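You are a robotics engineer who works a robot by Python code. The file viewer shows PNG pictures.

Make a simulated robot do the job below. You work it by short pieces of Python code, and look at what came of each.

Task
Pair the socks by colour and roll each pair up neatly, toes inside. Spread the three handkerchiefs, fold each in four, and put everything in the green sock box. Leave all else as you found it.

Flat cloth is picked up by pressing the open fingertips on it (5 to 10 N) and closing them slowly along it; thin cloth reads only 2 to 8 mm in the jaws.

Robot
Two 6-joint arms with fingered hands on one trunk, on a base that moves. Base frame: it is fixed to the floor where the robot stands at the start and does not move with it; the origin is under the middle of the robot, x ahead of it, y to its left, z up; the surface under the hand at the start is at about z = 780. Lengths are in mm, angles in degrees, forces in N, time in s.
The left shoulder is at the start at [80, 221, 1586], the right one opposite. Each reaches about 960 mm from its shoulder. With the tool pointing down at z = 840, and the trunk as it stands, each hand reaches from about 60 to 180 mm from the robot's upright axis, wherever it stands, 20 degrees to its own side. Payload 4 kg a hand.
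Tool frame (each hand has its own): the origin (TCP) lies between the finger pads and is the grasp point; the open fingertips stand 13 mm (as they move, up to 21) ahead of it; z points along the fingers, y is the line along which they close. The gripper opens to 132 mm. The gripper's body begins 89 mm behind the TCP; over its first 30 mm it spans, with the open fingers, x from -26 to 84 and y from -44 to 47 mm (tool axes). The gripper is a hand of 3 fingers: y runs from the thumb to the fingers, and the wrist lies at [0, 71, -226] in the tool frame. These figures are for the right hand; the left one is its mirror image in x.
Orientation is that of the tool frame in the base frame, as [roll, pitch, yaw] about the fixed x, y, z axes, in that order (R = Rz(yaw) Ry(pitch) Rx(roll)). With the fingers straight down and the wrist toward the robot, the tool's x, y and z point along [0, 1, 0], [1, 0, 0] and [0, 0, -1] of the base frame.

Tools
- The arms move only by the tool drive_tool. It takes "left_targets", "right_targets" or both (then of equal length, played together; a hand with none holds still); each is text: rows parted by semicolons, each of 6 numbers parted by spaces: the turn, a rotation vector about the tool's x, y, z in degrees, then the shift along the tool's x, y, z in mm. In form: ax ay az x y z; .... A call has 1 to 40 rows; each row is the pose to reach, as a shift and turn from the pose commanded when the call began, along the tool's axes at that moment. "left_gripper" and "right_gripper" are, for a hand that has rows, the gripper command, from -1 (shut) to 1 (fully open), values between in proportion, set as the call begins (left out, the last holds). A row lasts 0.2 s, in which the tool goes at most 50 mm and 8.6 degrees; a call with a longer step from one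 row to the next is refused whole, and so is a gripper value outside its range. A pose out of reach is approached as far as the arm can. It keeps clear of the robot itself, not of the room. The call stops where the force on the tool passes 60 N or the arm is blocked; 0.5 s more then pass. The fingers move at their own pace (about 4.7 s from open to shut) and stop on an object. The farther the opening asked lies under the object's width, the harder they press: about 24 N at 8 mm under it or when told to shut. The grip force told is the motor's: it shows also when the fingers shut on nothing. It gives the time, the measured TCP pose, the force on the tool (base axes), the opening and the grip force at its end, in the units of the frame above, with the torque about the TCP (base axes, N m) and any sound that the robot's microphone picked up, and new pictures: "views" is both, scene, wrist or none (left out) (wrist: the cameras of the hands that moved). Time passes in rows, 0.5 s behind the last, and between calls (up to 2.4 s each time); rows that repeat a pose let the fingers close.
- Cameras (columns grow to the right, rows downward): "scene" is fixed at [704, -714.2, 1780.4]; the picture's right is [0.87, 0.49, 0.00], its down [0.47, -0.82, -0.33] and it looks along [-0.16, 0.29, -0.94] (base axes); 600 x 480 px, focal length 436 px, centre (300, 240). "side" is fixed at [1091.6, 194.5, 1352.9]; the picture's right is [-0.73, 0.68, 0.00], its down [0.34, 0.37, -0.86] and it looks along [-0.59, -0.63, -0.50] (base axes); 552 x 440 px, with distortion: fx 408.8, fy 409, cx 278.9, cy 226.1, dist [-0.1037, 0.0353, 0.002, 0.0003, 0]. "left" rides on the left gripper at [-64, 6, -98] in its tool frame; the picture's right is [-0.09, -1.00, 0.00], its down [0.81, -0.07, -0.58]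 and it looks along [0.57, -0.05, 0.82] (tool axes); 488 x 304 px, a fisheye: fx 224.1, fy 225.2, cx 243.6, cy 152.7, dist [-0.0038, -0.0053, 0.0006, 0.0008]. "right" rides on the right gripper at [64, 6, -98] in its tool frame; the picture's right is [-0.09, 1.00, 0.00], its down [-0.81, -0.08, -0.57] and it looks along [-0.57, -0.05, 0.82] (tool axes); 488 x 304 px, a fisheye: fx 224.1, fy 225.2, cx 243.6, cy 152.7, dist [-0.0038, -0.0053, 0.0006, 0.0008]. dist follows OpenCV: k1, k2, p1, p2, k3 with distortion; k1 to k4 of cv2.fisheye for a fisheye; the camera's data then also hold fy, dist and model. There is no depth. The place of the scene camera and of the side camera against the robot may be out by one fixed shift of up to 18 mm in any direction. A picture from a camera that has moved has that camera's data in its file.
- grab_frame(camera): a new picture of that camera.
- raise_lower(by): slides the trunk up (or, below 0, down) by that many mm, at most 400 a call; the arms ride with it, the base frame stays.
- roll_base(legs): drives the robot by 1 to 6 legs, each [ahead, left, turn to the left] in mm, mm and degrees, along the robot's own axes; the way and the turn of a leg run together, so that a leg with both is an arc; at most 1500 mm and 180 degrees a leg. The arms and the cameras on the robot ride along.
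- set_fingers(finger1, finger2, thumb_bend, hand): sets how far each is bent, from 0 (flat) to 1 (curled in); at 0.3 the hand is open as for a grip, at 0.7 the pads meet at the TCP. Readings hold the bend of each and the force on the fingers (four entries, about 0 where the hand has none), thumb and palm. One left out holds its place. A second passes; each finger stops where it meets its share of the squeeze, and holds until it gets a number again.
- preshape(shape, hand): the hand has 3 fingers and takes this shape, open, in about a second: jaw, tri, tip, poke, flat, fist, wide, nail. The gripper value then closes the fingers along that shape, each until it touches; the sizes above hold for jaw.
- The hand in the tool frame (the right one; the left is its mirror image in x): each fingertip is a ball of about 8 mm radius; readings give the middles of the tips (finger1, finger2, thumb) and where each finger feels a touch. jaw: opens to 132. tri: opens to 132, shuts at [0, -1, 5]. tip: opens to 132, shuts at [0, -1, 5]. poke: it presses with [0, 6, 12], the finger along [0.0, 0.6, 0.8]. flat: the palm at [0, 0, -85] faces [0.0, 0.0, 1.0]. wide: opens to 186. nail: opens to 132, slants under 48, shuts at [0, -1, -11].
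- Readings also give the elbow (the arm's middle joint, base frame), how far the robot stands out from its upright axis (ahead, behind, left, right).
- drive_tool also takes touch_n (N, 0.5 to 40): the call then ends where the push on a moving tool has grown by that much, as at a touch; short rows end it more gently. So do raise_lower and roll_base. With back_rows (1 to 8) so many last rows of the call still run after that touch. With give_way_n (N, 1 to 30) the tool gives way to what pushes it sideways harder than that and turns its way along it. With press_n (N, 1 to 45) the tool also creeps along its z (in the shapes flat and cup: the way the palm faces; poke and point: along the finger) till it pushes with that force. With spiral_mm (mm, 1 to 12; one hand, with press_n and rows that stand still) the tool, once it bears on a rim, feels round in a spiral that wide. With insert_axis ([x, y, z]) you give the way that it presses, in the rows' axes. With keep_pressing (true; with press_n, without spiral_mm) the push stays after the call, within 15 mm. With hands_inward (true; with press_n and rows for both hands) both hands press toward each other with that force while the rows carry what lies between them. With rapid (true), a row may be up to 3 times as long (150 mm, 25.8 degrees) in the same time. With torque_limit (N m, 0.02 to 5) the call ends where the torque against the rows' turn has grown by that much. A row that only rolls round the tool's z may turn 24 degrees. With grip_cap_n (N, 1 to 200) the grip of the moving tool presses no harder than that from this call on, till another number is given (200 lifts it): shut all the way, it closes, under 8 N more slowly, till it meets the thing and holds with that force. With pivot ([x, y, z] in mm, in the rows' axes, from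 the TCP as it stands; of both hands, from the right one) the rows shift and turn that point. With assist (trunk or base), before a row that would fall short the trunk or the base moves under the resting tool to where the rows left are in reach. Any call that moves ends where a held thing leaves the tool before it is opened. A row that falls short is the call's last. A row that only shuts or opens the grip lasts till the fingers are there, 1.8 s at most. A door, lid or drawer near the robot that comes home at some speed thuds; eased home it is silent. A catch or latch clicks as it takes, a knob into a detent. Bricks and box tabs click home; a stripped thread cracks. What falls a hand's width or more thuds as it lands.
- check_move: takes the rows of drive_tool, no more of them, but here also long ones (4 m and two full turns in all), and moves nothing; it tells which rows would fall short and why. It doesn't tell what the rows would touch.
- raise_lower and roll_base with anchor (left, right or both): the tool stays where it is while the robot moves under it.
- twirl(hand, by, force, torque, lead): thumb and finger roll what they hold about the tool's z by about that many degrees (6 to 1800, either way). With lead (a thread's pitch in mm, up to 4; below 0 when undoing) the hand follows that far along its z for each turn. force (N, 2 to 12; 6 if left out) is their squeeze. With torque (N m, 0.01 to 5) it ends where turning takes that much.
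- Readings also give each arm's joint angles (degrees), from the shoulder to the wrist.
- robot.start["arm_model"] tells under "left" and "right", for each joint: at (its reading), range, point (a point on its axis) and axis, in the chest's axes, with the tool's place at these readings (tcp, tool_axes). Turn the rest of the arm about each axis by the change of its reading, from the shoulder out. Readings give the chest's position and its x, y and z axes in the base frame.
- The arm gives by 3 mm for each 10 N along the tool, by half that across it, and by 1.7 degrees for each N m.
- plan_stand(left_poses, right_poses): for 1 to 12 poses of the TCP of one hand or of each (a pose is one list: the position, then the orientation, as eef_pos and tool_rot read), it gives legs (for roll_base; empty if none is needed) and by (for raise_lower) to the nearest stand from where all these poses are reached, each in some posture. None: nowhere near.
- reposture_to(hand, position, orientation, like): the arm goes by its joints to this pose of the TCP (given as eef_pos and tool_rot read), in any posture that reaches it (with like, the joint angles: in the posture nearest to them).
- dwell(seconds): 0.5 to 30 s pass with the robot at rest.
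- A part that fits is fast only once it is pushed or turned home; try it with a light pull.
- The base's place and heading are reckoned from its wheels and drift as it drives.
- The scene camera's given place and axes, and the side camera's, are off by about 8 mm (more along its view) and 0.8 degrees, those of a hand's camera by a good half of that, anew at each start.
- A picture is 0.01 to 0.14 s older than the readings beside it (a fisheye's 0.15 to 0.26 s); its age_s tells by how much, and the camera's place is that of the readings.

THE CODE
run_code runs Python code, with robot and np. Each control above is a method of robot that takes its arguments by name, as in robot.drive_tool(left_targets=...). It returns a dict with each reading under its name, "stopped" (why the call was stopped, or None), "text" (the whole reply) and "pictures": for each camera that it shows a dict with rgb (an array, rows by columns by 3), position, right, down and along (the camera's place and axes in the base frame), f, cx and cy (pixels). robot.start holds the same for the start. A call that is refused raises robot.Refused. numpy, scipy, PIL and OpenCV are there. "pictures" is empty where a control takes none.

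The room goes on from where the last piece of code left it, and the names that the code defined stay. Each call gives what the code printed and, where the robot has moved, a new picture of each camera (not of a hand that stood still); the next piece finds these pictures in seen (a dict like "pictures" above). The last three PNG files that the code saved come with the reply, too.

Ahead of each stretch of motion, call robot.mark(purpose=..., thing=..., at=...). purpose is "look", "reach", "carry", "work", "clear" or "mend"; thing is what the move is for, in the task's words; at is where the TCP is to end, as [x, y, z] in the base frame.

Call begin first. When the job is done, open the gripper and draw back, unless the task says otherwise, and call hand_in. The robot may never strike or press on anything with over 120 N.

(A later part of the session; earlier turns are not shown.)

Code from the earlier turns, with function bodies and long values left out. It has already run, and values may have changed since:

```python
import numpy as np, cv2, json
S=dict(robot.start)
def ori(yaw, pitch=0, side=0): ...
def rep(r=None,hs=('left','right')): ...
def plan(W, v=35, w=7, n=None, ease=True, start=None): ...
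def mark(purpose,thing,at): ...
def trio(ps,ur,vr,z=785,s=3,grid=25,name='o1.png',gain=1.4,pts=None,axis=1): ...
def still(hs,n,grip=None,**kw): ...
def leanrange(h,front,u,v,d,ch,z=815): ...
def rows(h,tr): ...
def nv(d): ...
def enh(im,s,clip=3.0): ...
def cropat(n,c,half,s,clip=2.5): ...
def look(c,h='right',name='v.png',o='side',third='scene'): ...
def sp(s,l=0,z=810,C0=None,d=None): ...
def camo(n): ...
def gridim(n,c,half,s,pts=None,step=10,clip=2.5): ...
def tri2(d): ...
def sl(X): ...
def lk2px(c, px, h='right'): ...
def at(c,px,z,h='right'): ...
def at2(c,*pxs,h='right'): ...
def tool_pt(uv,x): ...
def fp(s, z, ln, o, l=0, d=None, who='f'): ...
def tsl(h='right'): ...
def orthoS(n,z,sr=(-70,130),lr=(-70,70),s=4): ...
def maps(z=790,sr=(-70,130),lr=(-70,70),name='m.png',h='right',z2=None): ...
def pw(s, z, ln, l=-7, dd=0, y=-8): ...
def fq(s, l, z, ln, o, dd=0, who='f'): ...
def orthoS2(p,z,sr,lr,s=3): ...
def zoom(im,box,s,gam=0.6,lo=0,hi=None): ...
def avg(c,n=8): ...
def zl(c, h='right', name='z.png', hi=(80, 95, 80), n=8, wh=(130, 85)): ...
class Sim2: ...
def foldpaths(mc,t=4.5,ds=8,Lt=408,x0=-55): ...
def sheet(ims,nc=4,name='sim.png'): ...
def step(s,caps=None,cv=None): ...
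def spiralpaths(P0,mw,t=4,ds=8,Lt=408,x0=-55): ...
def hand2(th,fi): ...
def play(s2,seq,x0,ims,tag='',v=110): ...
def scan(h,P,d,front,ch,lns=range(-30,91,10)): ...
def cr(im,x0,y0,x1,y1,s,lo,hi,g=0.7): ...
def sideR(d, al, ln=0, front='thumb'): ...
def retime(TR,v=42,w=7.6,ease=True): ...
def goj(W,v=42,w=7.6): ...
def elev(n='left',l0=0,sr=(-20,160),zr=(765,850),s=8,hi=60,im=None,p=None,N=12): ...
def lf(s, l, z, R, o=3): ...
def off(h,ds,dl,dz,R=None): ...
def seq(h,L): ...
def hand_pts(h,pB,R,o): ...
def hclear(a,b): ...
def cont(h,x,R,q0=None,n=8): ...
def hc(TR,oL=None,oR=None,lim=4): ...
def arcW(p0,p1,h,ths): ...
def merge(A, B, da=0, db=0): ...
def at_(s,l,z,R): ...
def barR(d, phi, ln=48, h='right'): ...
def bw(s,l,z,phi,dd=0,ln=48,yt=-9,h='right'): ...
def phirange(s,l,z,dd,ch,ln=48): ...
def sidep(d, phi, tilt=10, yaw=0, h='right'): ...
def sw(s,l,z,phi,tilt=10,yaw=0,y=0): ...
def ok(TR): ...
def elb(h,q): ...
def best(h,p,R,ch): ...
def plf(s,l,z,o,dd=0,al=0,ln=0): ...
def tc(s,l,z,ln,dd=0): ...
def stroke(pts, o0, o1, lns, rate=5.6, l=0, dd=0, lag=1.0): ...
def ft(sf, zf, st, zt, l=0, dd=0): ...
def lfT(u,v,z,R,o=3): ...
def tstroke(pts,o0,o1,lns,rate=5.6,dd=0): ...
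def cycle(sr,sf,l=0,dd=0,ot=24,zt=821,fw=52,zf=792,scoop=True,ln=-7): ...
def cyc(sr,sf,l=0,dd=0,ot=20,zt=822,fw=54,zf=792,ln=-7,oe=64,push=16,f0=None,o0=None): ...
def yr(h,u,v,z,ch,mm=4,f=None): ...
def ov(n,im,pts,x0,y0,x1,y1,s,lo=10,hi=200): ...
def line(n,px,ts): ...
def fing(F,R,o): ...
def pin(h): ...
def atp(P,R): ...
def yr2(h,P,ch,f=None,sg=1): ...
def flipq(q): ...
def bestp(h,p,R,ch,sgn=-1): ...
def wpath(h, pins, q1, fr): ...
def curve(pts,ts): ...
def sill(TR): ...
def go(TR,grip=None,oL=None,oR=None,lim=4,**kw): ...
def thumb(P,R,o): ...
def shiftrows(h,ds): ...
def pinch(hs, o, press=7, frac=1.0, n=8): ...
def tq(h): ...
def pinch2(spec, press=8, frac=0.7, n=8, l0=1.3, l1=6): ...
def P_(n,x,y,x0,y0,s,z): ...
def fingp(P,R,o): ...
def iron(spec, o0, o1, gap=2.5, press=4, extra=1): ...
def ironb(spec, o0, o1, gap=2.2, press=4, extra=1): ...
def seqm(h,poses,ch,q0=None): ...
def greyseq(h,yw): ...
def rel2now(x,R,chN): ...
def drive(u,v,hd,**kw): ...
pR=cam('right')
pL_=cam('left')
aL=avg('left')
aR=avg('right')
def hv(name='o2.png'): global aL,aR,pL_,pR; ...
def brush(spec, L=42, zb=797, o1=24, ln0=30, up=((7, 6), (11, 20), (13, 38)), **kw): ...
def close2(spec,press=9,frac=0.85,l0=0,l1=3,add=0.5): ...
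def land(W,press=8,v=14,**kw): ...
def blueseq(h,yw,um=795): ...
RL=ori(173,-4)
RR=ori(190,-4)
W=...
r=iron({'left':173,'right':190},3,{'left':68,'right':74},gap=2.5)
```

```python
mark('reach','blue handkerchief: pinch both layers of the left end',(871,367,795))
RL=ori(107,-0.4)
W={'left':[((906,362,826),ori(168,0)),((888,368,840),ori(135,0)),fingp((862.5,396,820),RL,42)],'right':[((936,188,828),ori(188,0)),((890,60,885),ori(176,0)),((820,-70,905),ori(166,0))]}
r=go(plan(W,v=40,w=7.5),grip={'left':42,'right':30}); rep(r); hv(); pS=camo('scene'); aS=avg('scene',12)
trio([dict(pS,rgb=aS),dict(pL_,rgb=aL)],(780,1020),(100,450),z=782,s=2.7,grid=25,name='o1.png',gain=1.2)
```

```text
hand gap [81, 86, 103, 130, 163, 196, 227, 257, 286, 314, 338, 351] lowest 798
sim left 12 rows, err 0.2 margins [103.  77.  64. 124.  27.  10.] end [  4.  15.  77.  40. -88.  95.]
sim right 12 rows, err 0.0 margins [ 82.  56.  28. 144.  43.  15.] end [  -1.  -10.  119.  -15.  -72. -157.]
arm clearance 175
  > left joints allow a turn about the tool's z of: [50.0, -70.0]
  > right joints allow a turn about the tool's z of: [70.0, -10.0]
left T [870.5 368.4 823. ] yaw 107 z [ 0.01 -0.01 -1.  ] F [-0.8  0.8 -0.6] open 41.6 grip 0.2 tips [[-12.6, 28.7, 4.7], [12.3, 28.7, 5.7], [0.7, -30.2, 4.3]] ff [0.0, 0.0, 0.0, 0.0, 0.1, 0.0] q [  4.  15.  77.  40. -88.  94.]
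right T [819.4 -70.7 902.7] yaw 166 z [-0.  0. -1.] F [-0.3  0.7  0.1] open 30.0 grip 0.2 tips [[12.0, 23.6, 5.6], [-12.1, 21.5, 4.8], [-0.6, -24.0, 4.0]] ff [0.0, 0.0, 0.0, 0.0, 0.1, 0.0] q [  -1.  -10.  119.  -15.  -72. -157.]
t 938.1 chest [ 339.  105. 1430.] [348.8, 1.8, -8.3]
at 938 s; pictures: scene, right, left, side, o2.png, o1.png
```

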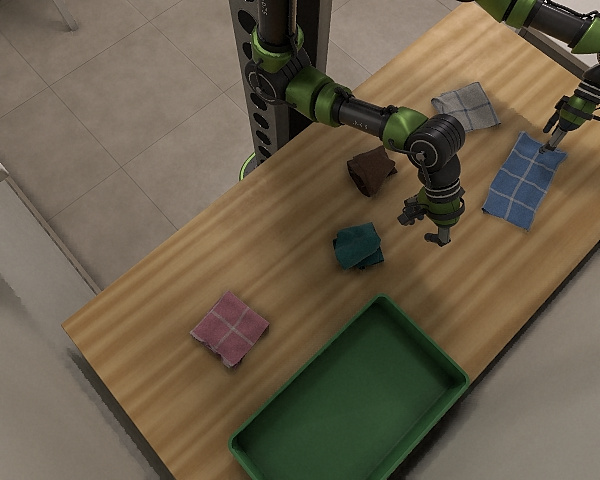

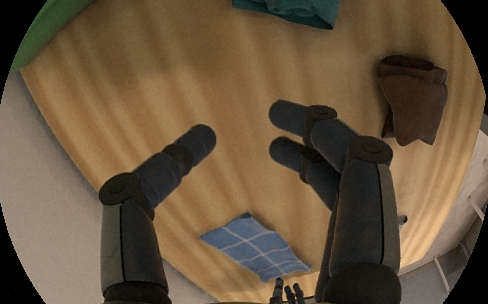

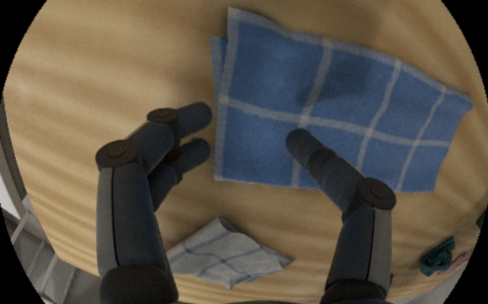

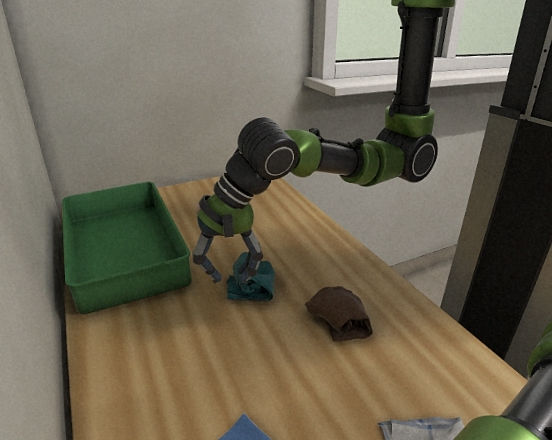

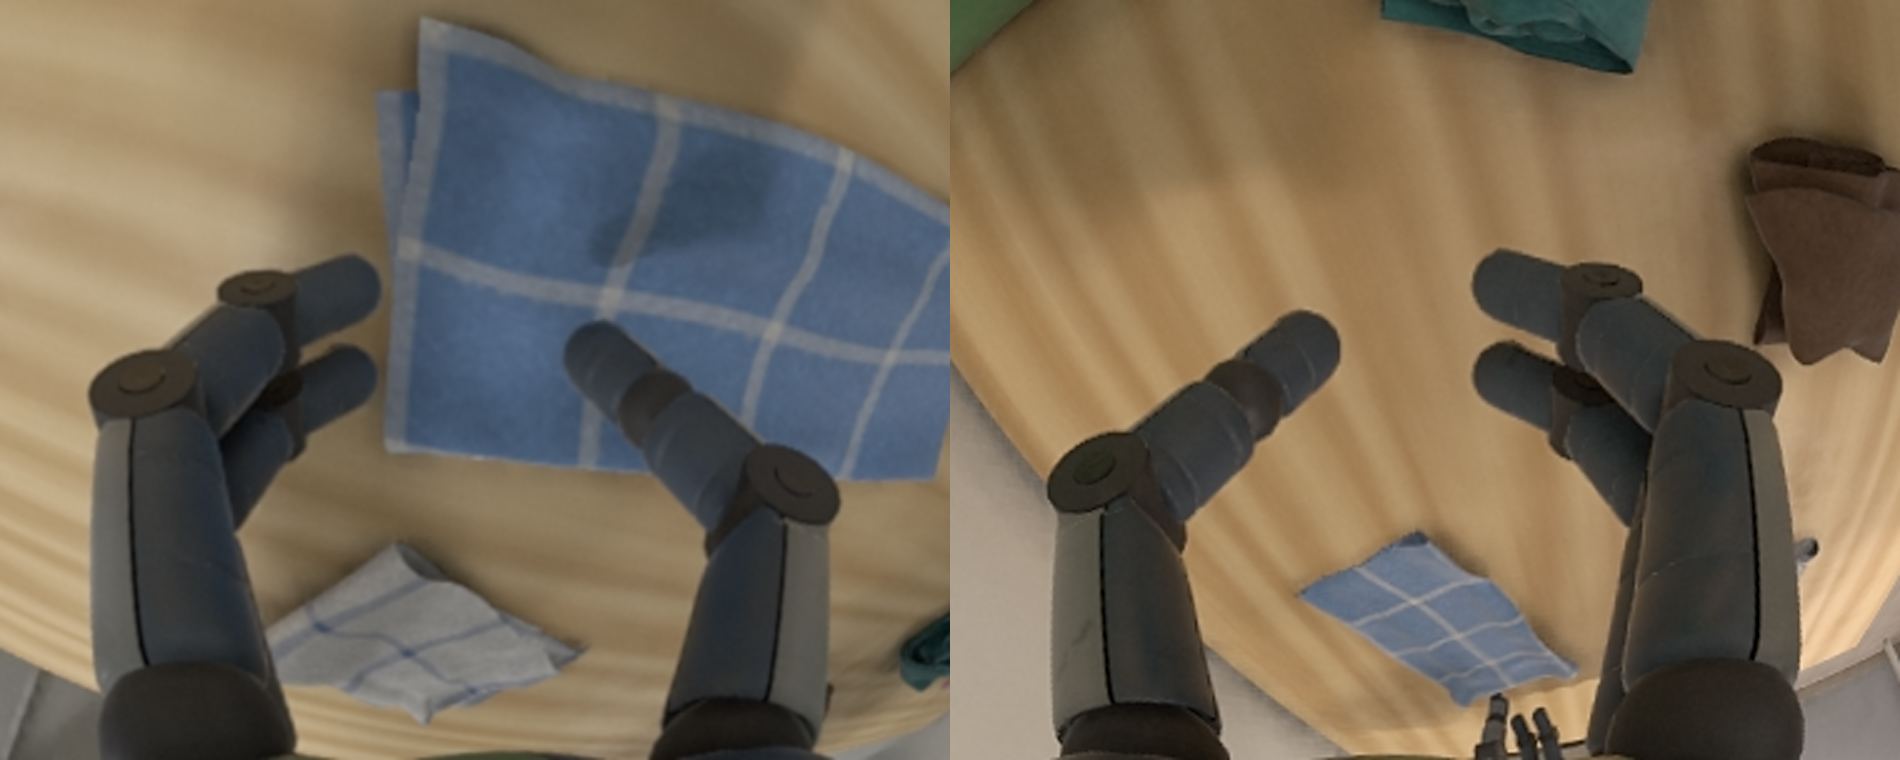

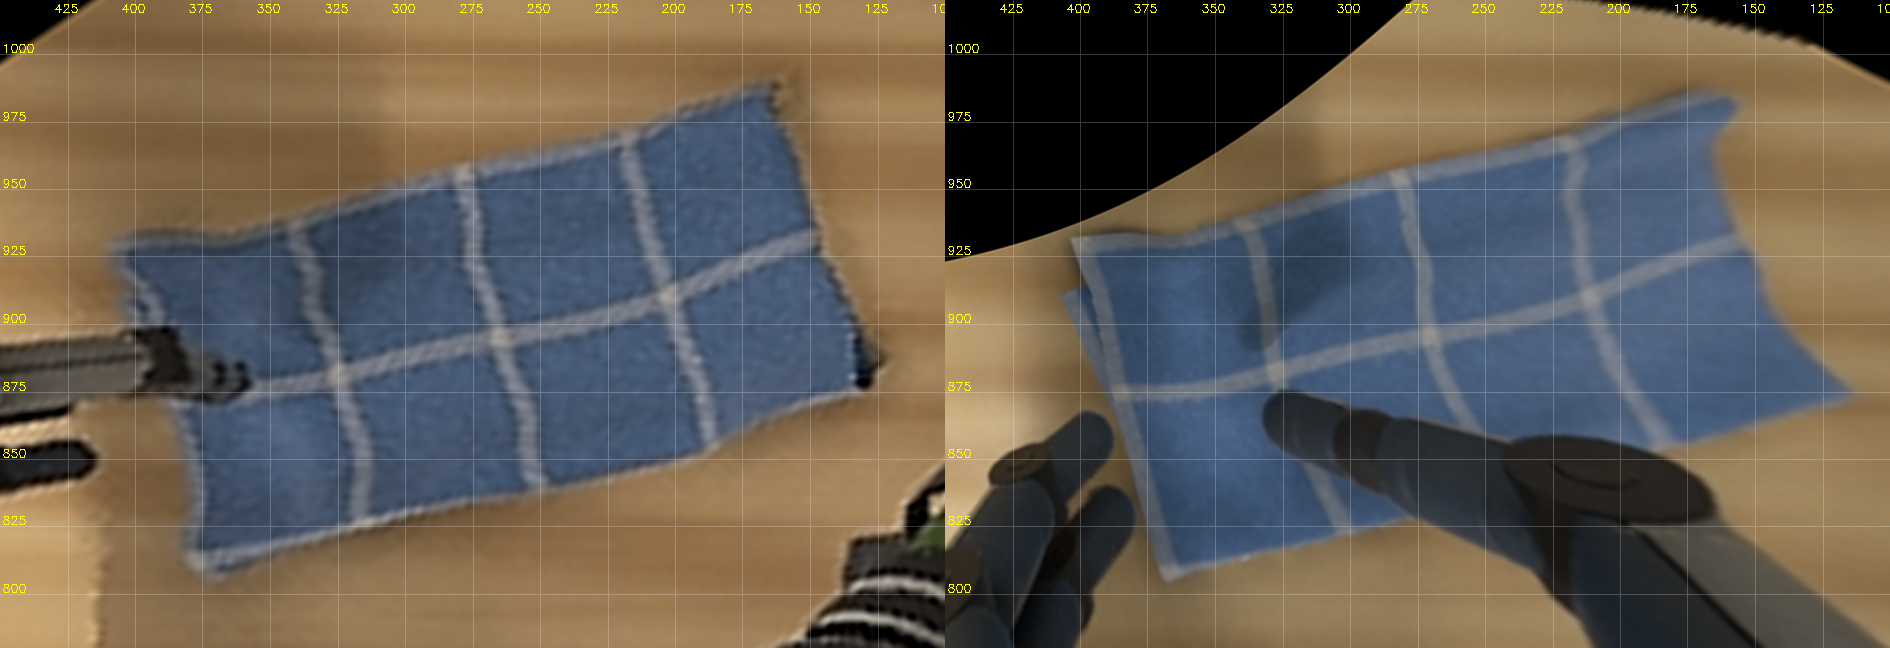

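```python
RL=ori(107,-0.3)
r=land({'left':[fingp((862.5,396,792.5),RL,42)]},press=9,v=14); hv()
```

```text
hand gap [357, 358, 360, 360] lowest 783
sim left 4 rows, err 0.1 margins [103.  81.  69. 124.  28.  78.] end [  4.  16.  71.  40. -85.  92.]
arm clearance 441
left free [-0.4  1.4 -0.6] F 12.4 centre of load y 1.6 (+ = fingers) x 4.1 [3.0, 3.1, 0.0, 0.1, 0.1, 0.1] [[-12.6, 28.7, 4.7], [12.3, 28.7, 5.7], [0.7, -30.2, 4.3]] [871.6 367.9 794.6]
at 940 s; pictures: scene, left, side, o2.png
```

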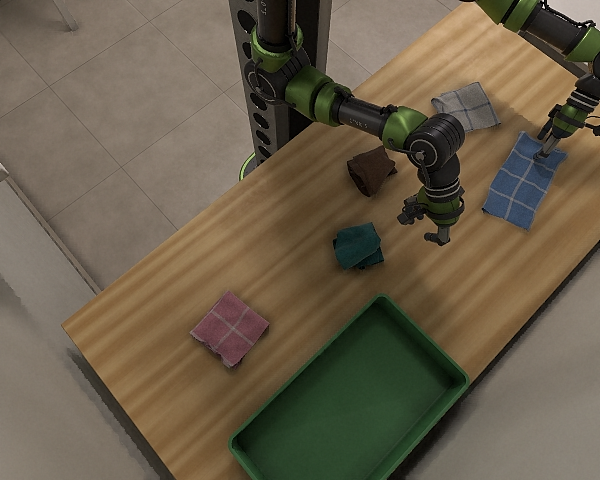

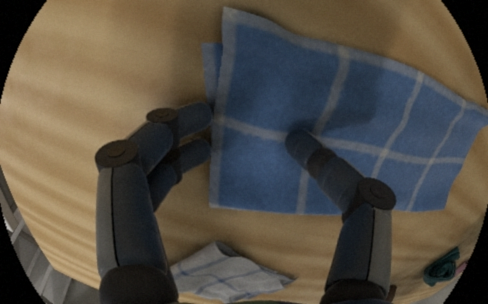

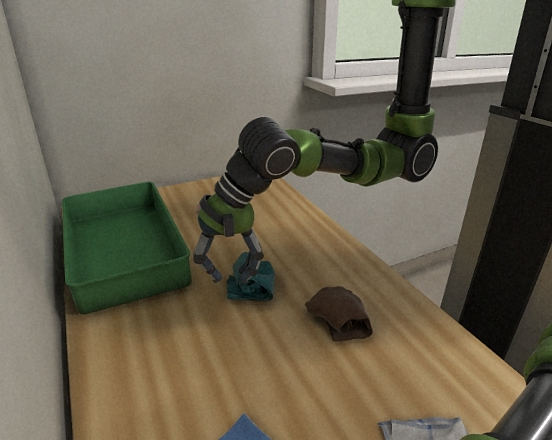

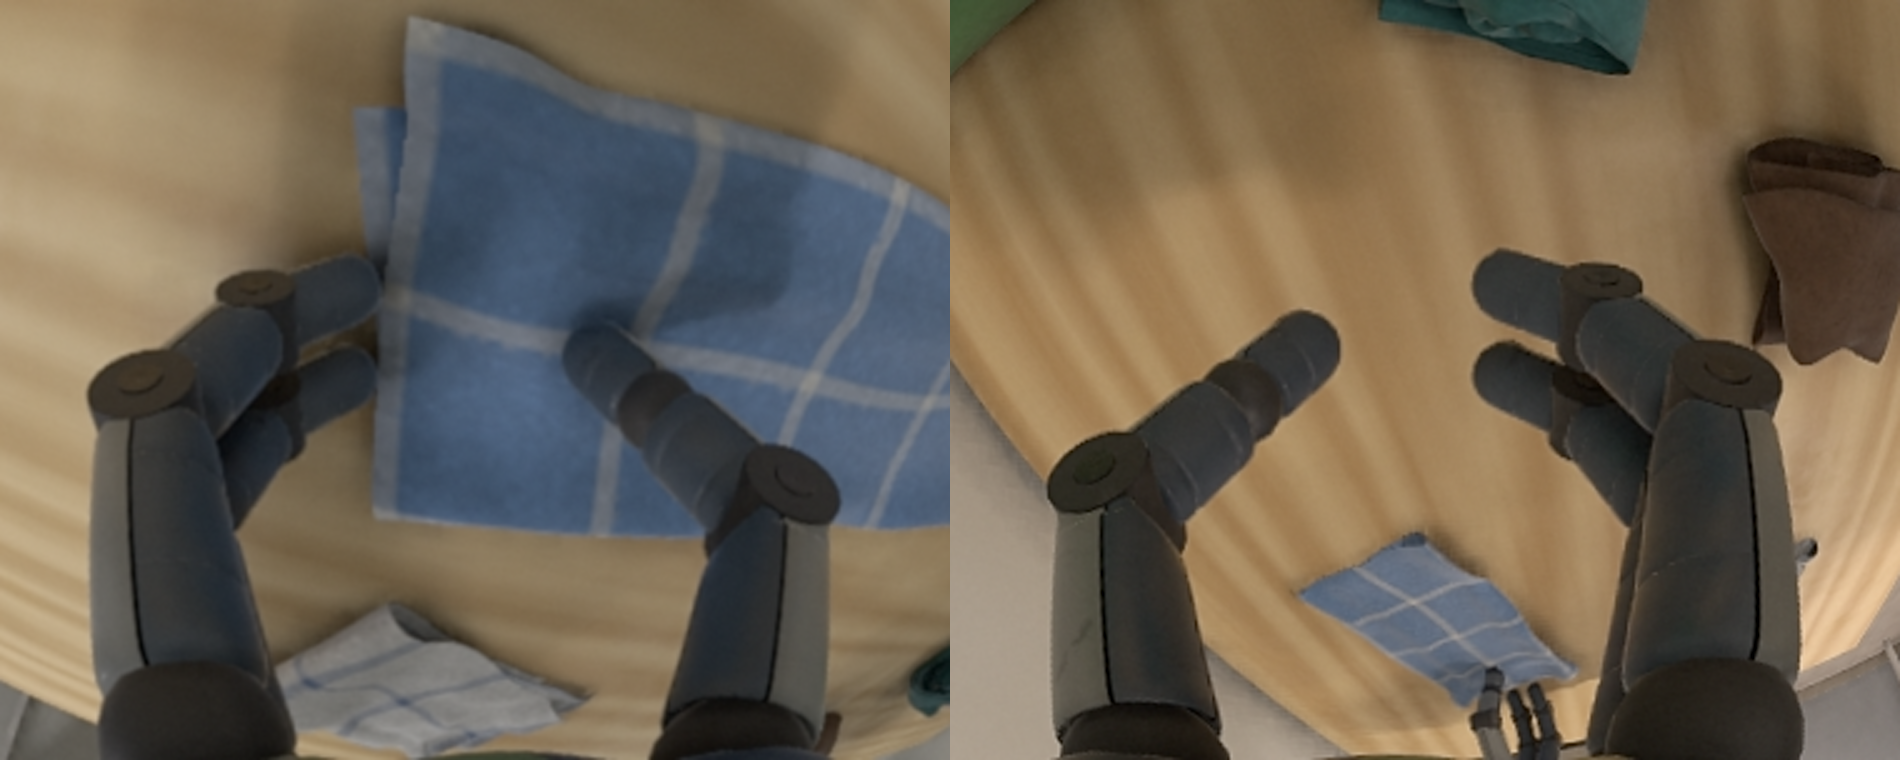

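```python
r=close2({'left':(107,42)},l0=-0.3,add=0.3); rep(r,('left',))
if S['left_finger_force']<15: r=still(['left'],2,grip={'left':0}); print(S['left_opening'],S['left_finger_force'])
hv('o3.png')
d=-np.array([np.cos(np.radians(106)),np.sin(np.radians(106)),0]); P=pin('left'); print(P); assert abs(P[0]-877)<8 and abs(P[1]-349)<8
mark('work','blue handkerchief: fold it in four',(883,330,843))
r=go(plan({'left':[atp(P+2*d+[0,0,18],ori(107,2)),atp(P+20*d+[0,0,48],ori(107,6))]},v=15)); rep(r,('left',))
hv(); pS=camo('scene'); aS=avg('scene',12)
trio([dict(pS,rgb=aS),dict(pL_,rgb=aL)],(780,1020),(100,450),z=783,s=2.7,grid=25,name='o1.png',gain=1.2)
```

```text
sim left 10 rows, err 0.1 margins [103.  82.  67. 124.  31.  79.] end [  1.  17.  69.  40. -82.  93.]
arm clearance 422
  > left joints allow a turn about the tool's z of: [280.0, -70.0]
left T [878.6 350.6 795.9] yaw 107 z [-0.  0. -1.] F [-2.6  5.5 11.5] open 0.0 grip 0.1 tips [[-12.3, 8.7, 7.0], [11.3, 7.0, 6.1], [0.1, -11.2, 5.1]] ff [7.8, 0.0, 0.0, 0.0, 0.0, 0.1] q [  2.  16.  70.  40. -82.  93.]
t 942.9 chest [ 337.  105. 1430.] [348.8, 1.9, -8.3]
0.0 24.5
[879.54295649 348.8516789  790.60001371]
hand gap [346, 340, 332, 323, 314, 308] lowest 786
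sim left 6 rows, err 0.3 margins [103.  83.  68. 125.  28.  69.] end [ -4.  17.  78.  33. -87. 103.]
arm clearance 392
  > left joints allow a turn about the tool's z of: [50.0, -60.0]
left T [883.1 328.5 838. ] yaw 107 z [-0.04  0.1  -0.99] F [-1.2  0.8 -0.6] open 0.0 grip 24.2 tips [[-12.4, 5.8, 6.4], [11.1, 6.1, 5.8], [-0.3, -9.3, 4.1]] ff [0.0, 0.0, 0.0, 0.1, 0.1, 0.0] q [ -4.  17.  78.  33. -87. 103.]
t 945.4 chest [ 339.  104. 1430.] [348.8, 1.8, -8.3]
at 945 s; pictures: scene, left, side, o3.png, o2.png, o1.png
```

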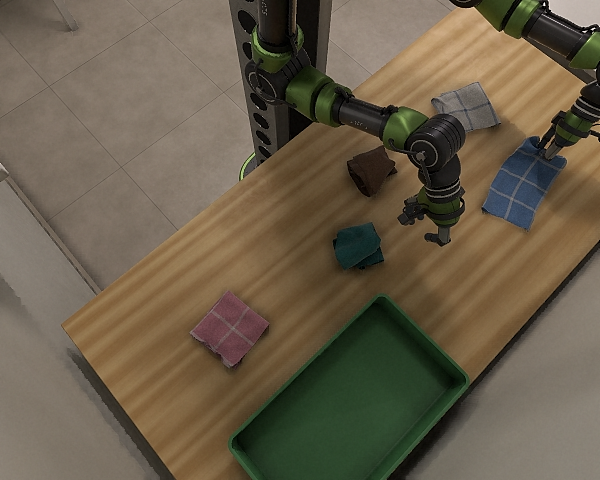

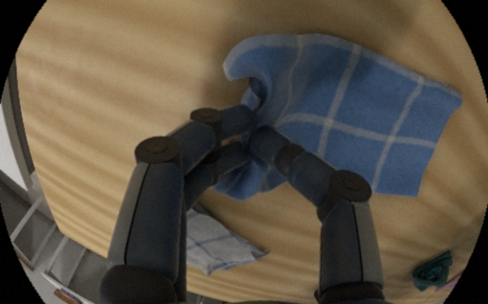

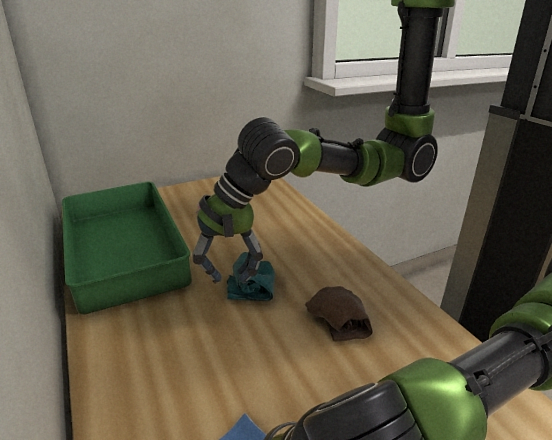

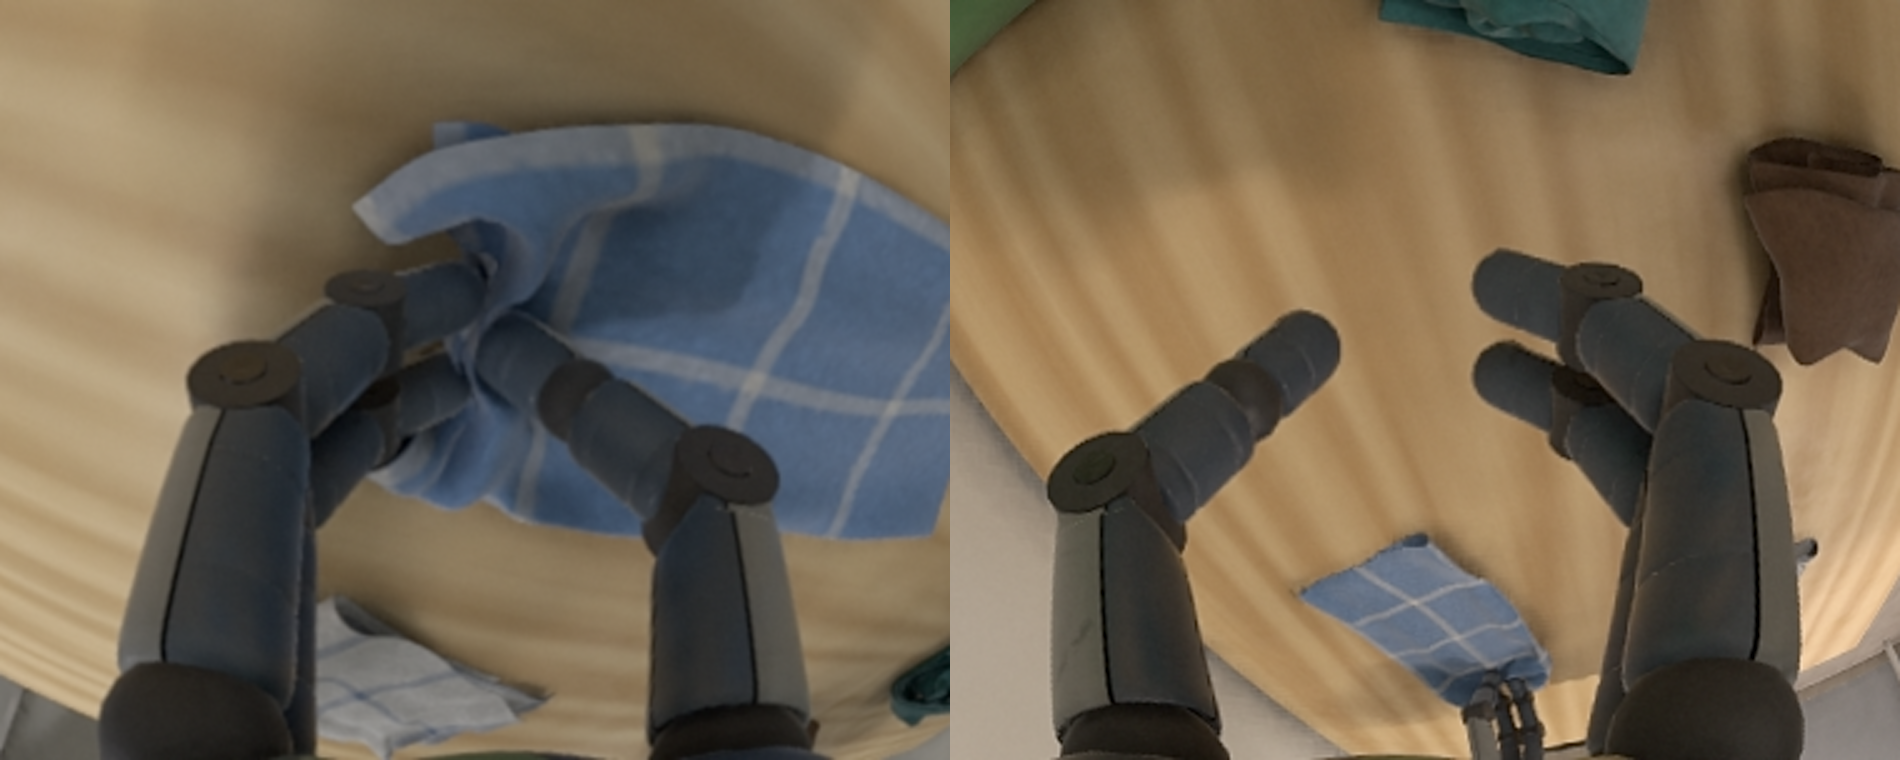

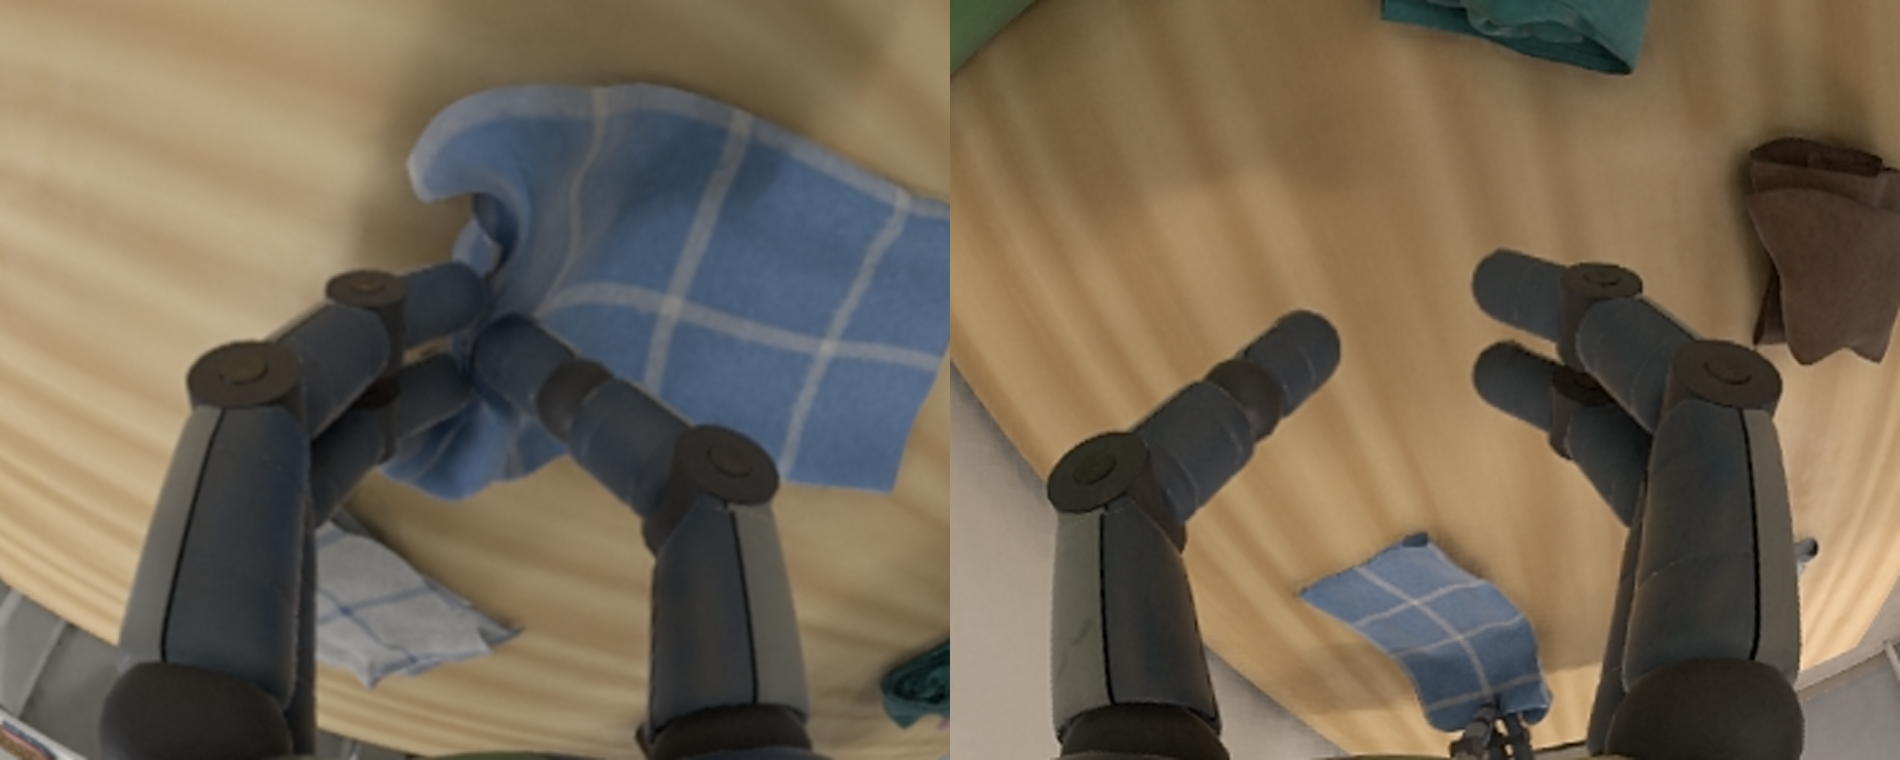

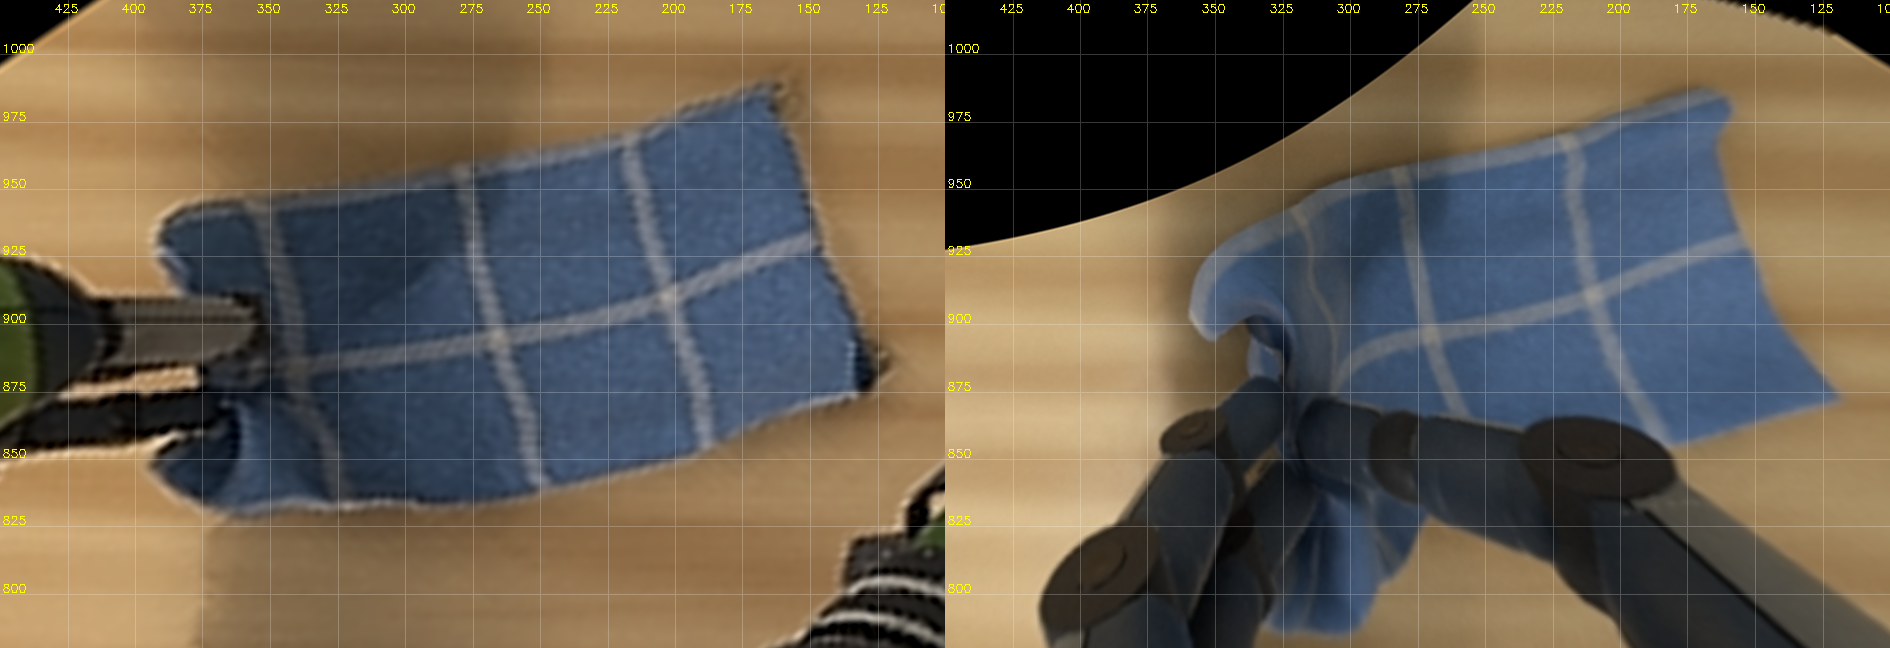

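```python
mark('work','blue handkerchief: fold it in four',(918,192,808))
M=np.array([895.,268,783]); d=-np.array([np.cos(np.radians(107)),np.sin(np.radians(107)),0])
arc=[(-32,70,9),(0,78,13),(25,72,18),(49,53,24),(68,32,30),(75,22,33)]
W={'left':[atp(M+d*s+[0,0,dz],ori(107,ln)) for s,dz,ln in arc]}
TR=plan(W,v=20); r=go(TR); rep(r,('left',))
hv(); pS=camo('scene'); aS=avg('scene',12)
trio([dict(pS,rgb=aS),dict(pL_,rgb=aL),dict(pR,rgb=aR)],(800,1020),(90,330),z=786,s=2.6,grid=25,name='o1.png',gain=1.2)
```

```text
hand gap [300, 283, 264, 243, 222, 201, 183, 165, 151, 141, 136] lowest 791
sim left 11 rows, err 0.1 margins [ 79.  83.  31. 132.  27.  47.] end [-28.  40.  33.   6. -70. 125.]
arm clearance 230
  > left joints allow a turn about the tool's z of: [10.0, -40.0]
left T [917.2 194.5 807.7] yaw 107 z [-0.16  0.53 -0.84] F [-1.8 -0.   0.2] open 0.0 grip 23.9 tips [[-12.4, 5.8, 6.4], [11.1, 6.1, 5.8], [-0.3, -9.3, 4.1]] ff [0.0, 0.0, 0.0, 0.0, 0.1, 0.0] q [-28.  39.  36.   6. -71. 125.]
t 948.9 chest [ 339.  103. 1430.] [348.8, 1.8, -8.3]
at 949 s; pictures: scene, left, side, o2.png, o1.png
```

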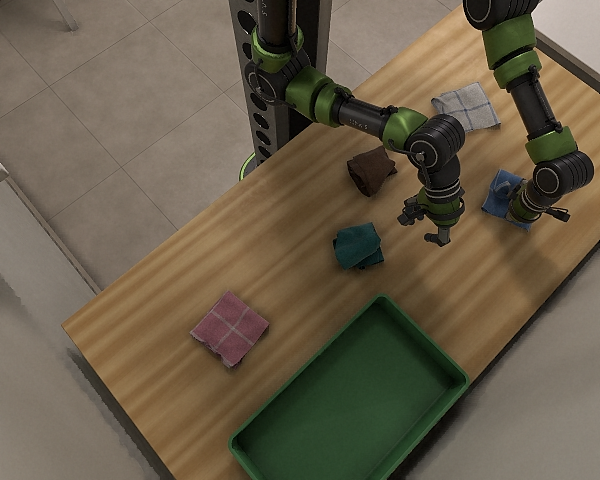

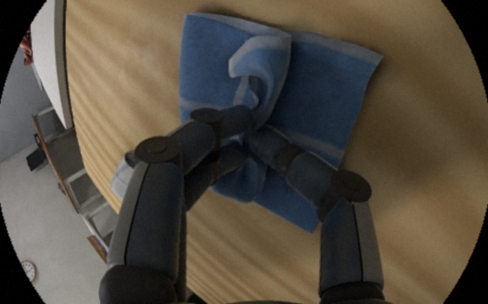

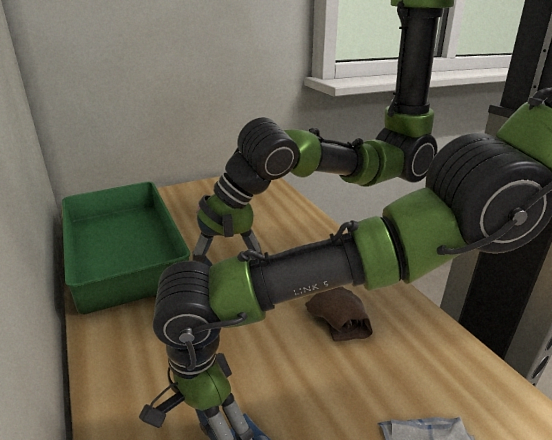

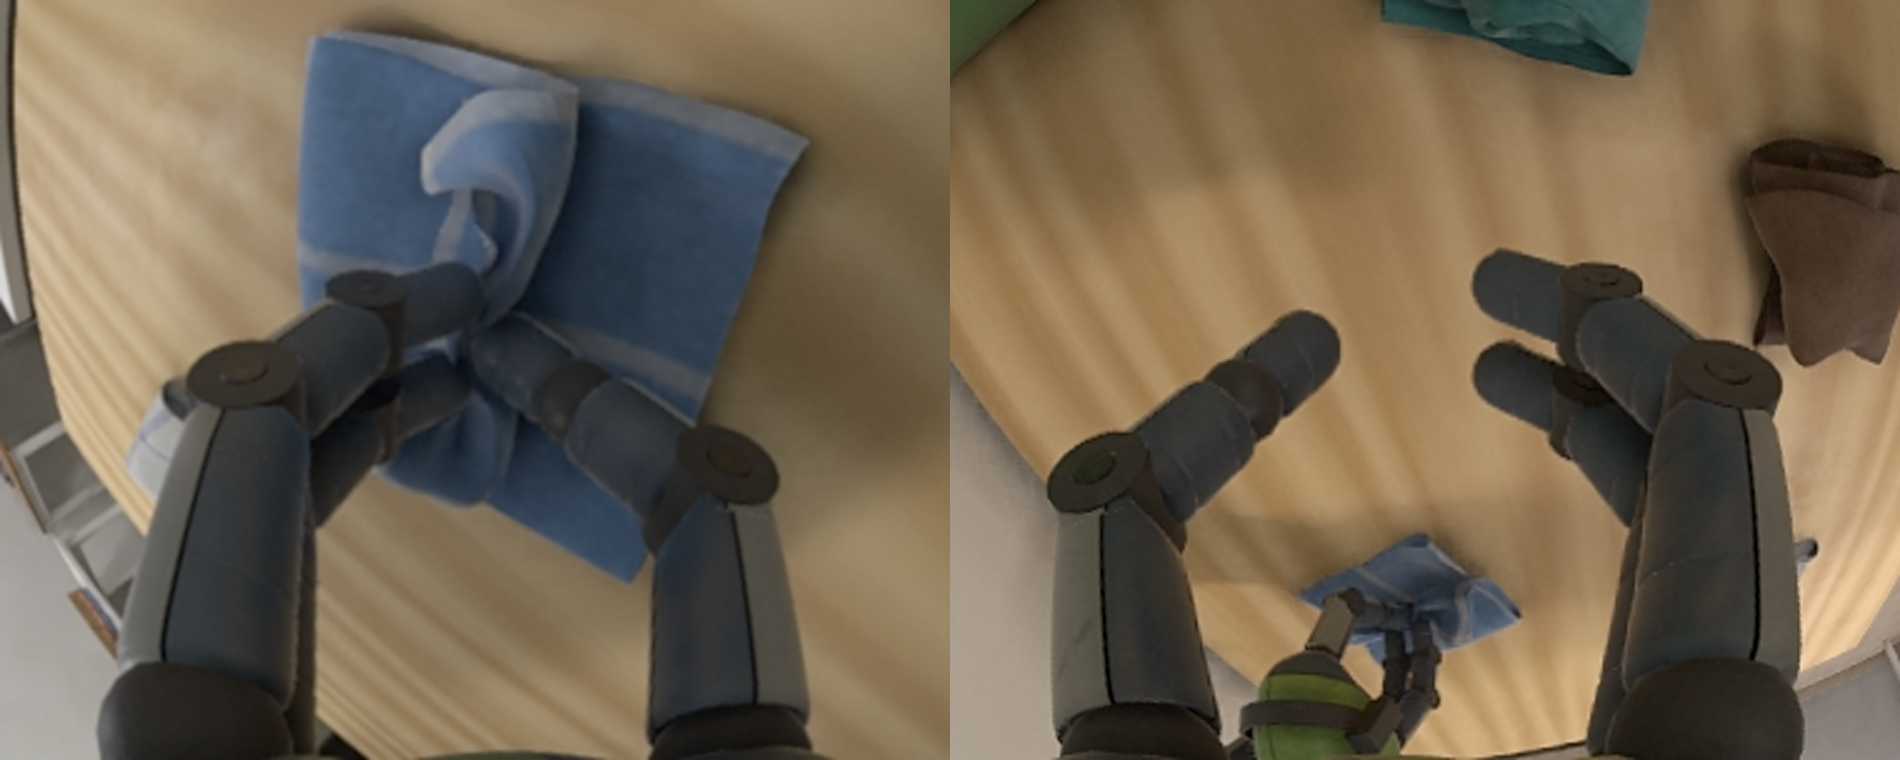

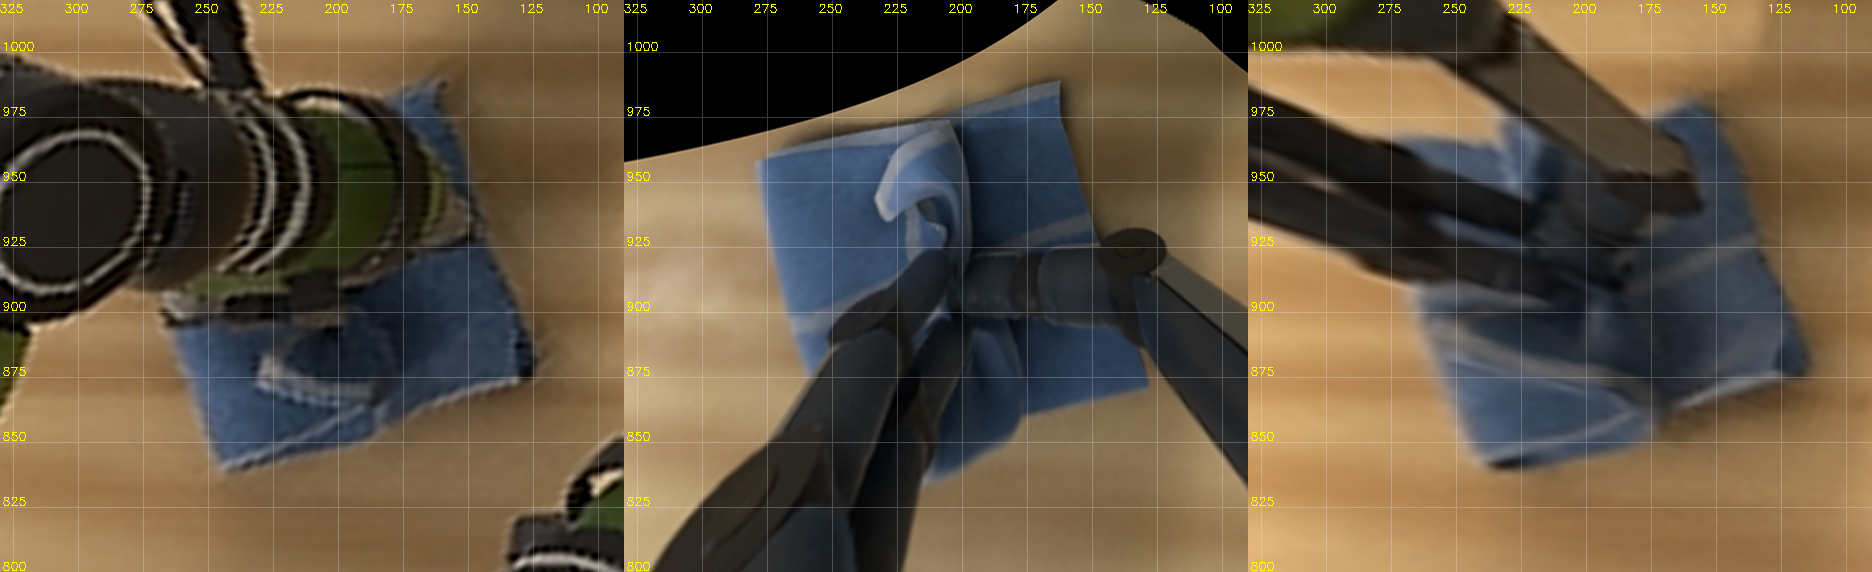

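```python
mark('work','blue handkerchief: let go',(922,170,845))
r=brush({'left':107},L=14,zb=799,o1=18,ln0=33,up=((5,10),(6,26),(0,44))); rep(r,('left',))
hv(); pS=camo('scene'); aS=avg('scene',12)
trio([dict(pS,rgb=aS),dict(pL_,rgb=aL),dict(pR,rgb=aR)],(800,1020),(90,330),z=786,s=2.6,grid=25,name='o1.png',gain=1.2)
```

```text
hand gap [146, 155, 166, 179, 194, 209, 209, 206, 199, 193, 194] lowest 786
sim left 11 rows, err 0.2 margins [ 80.  88.  41. 120.  42.  50.] end [-17.  22.  69.  42. -73. 110.]
arm clearance 237
  > left joints allow a turn about the tool's z of: [290.0, -50.0]
left T [924.3 173.7 849.8] yaw 107 z [ 0.03 -0.08 -1.  ] F [-0.2  1.2 -1.1] open 18.2 grip 0.1 tips [[-11.4, 17.3, 4.6], [12.4, 17.0, 5.3], [0.2, -18.4, 3.1]] ff [0.0, 0.0, 0.1, 0.1, 0.0, 0.1] q [-16.  22.  70.  42. -74. 110.]
t 951.5 chest [ 339.  104. 1430.] [348.8, 1.8, -8.3]
at 951 s; pictures: scene, left, side, o2.png, o1.png
```

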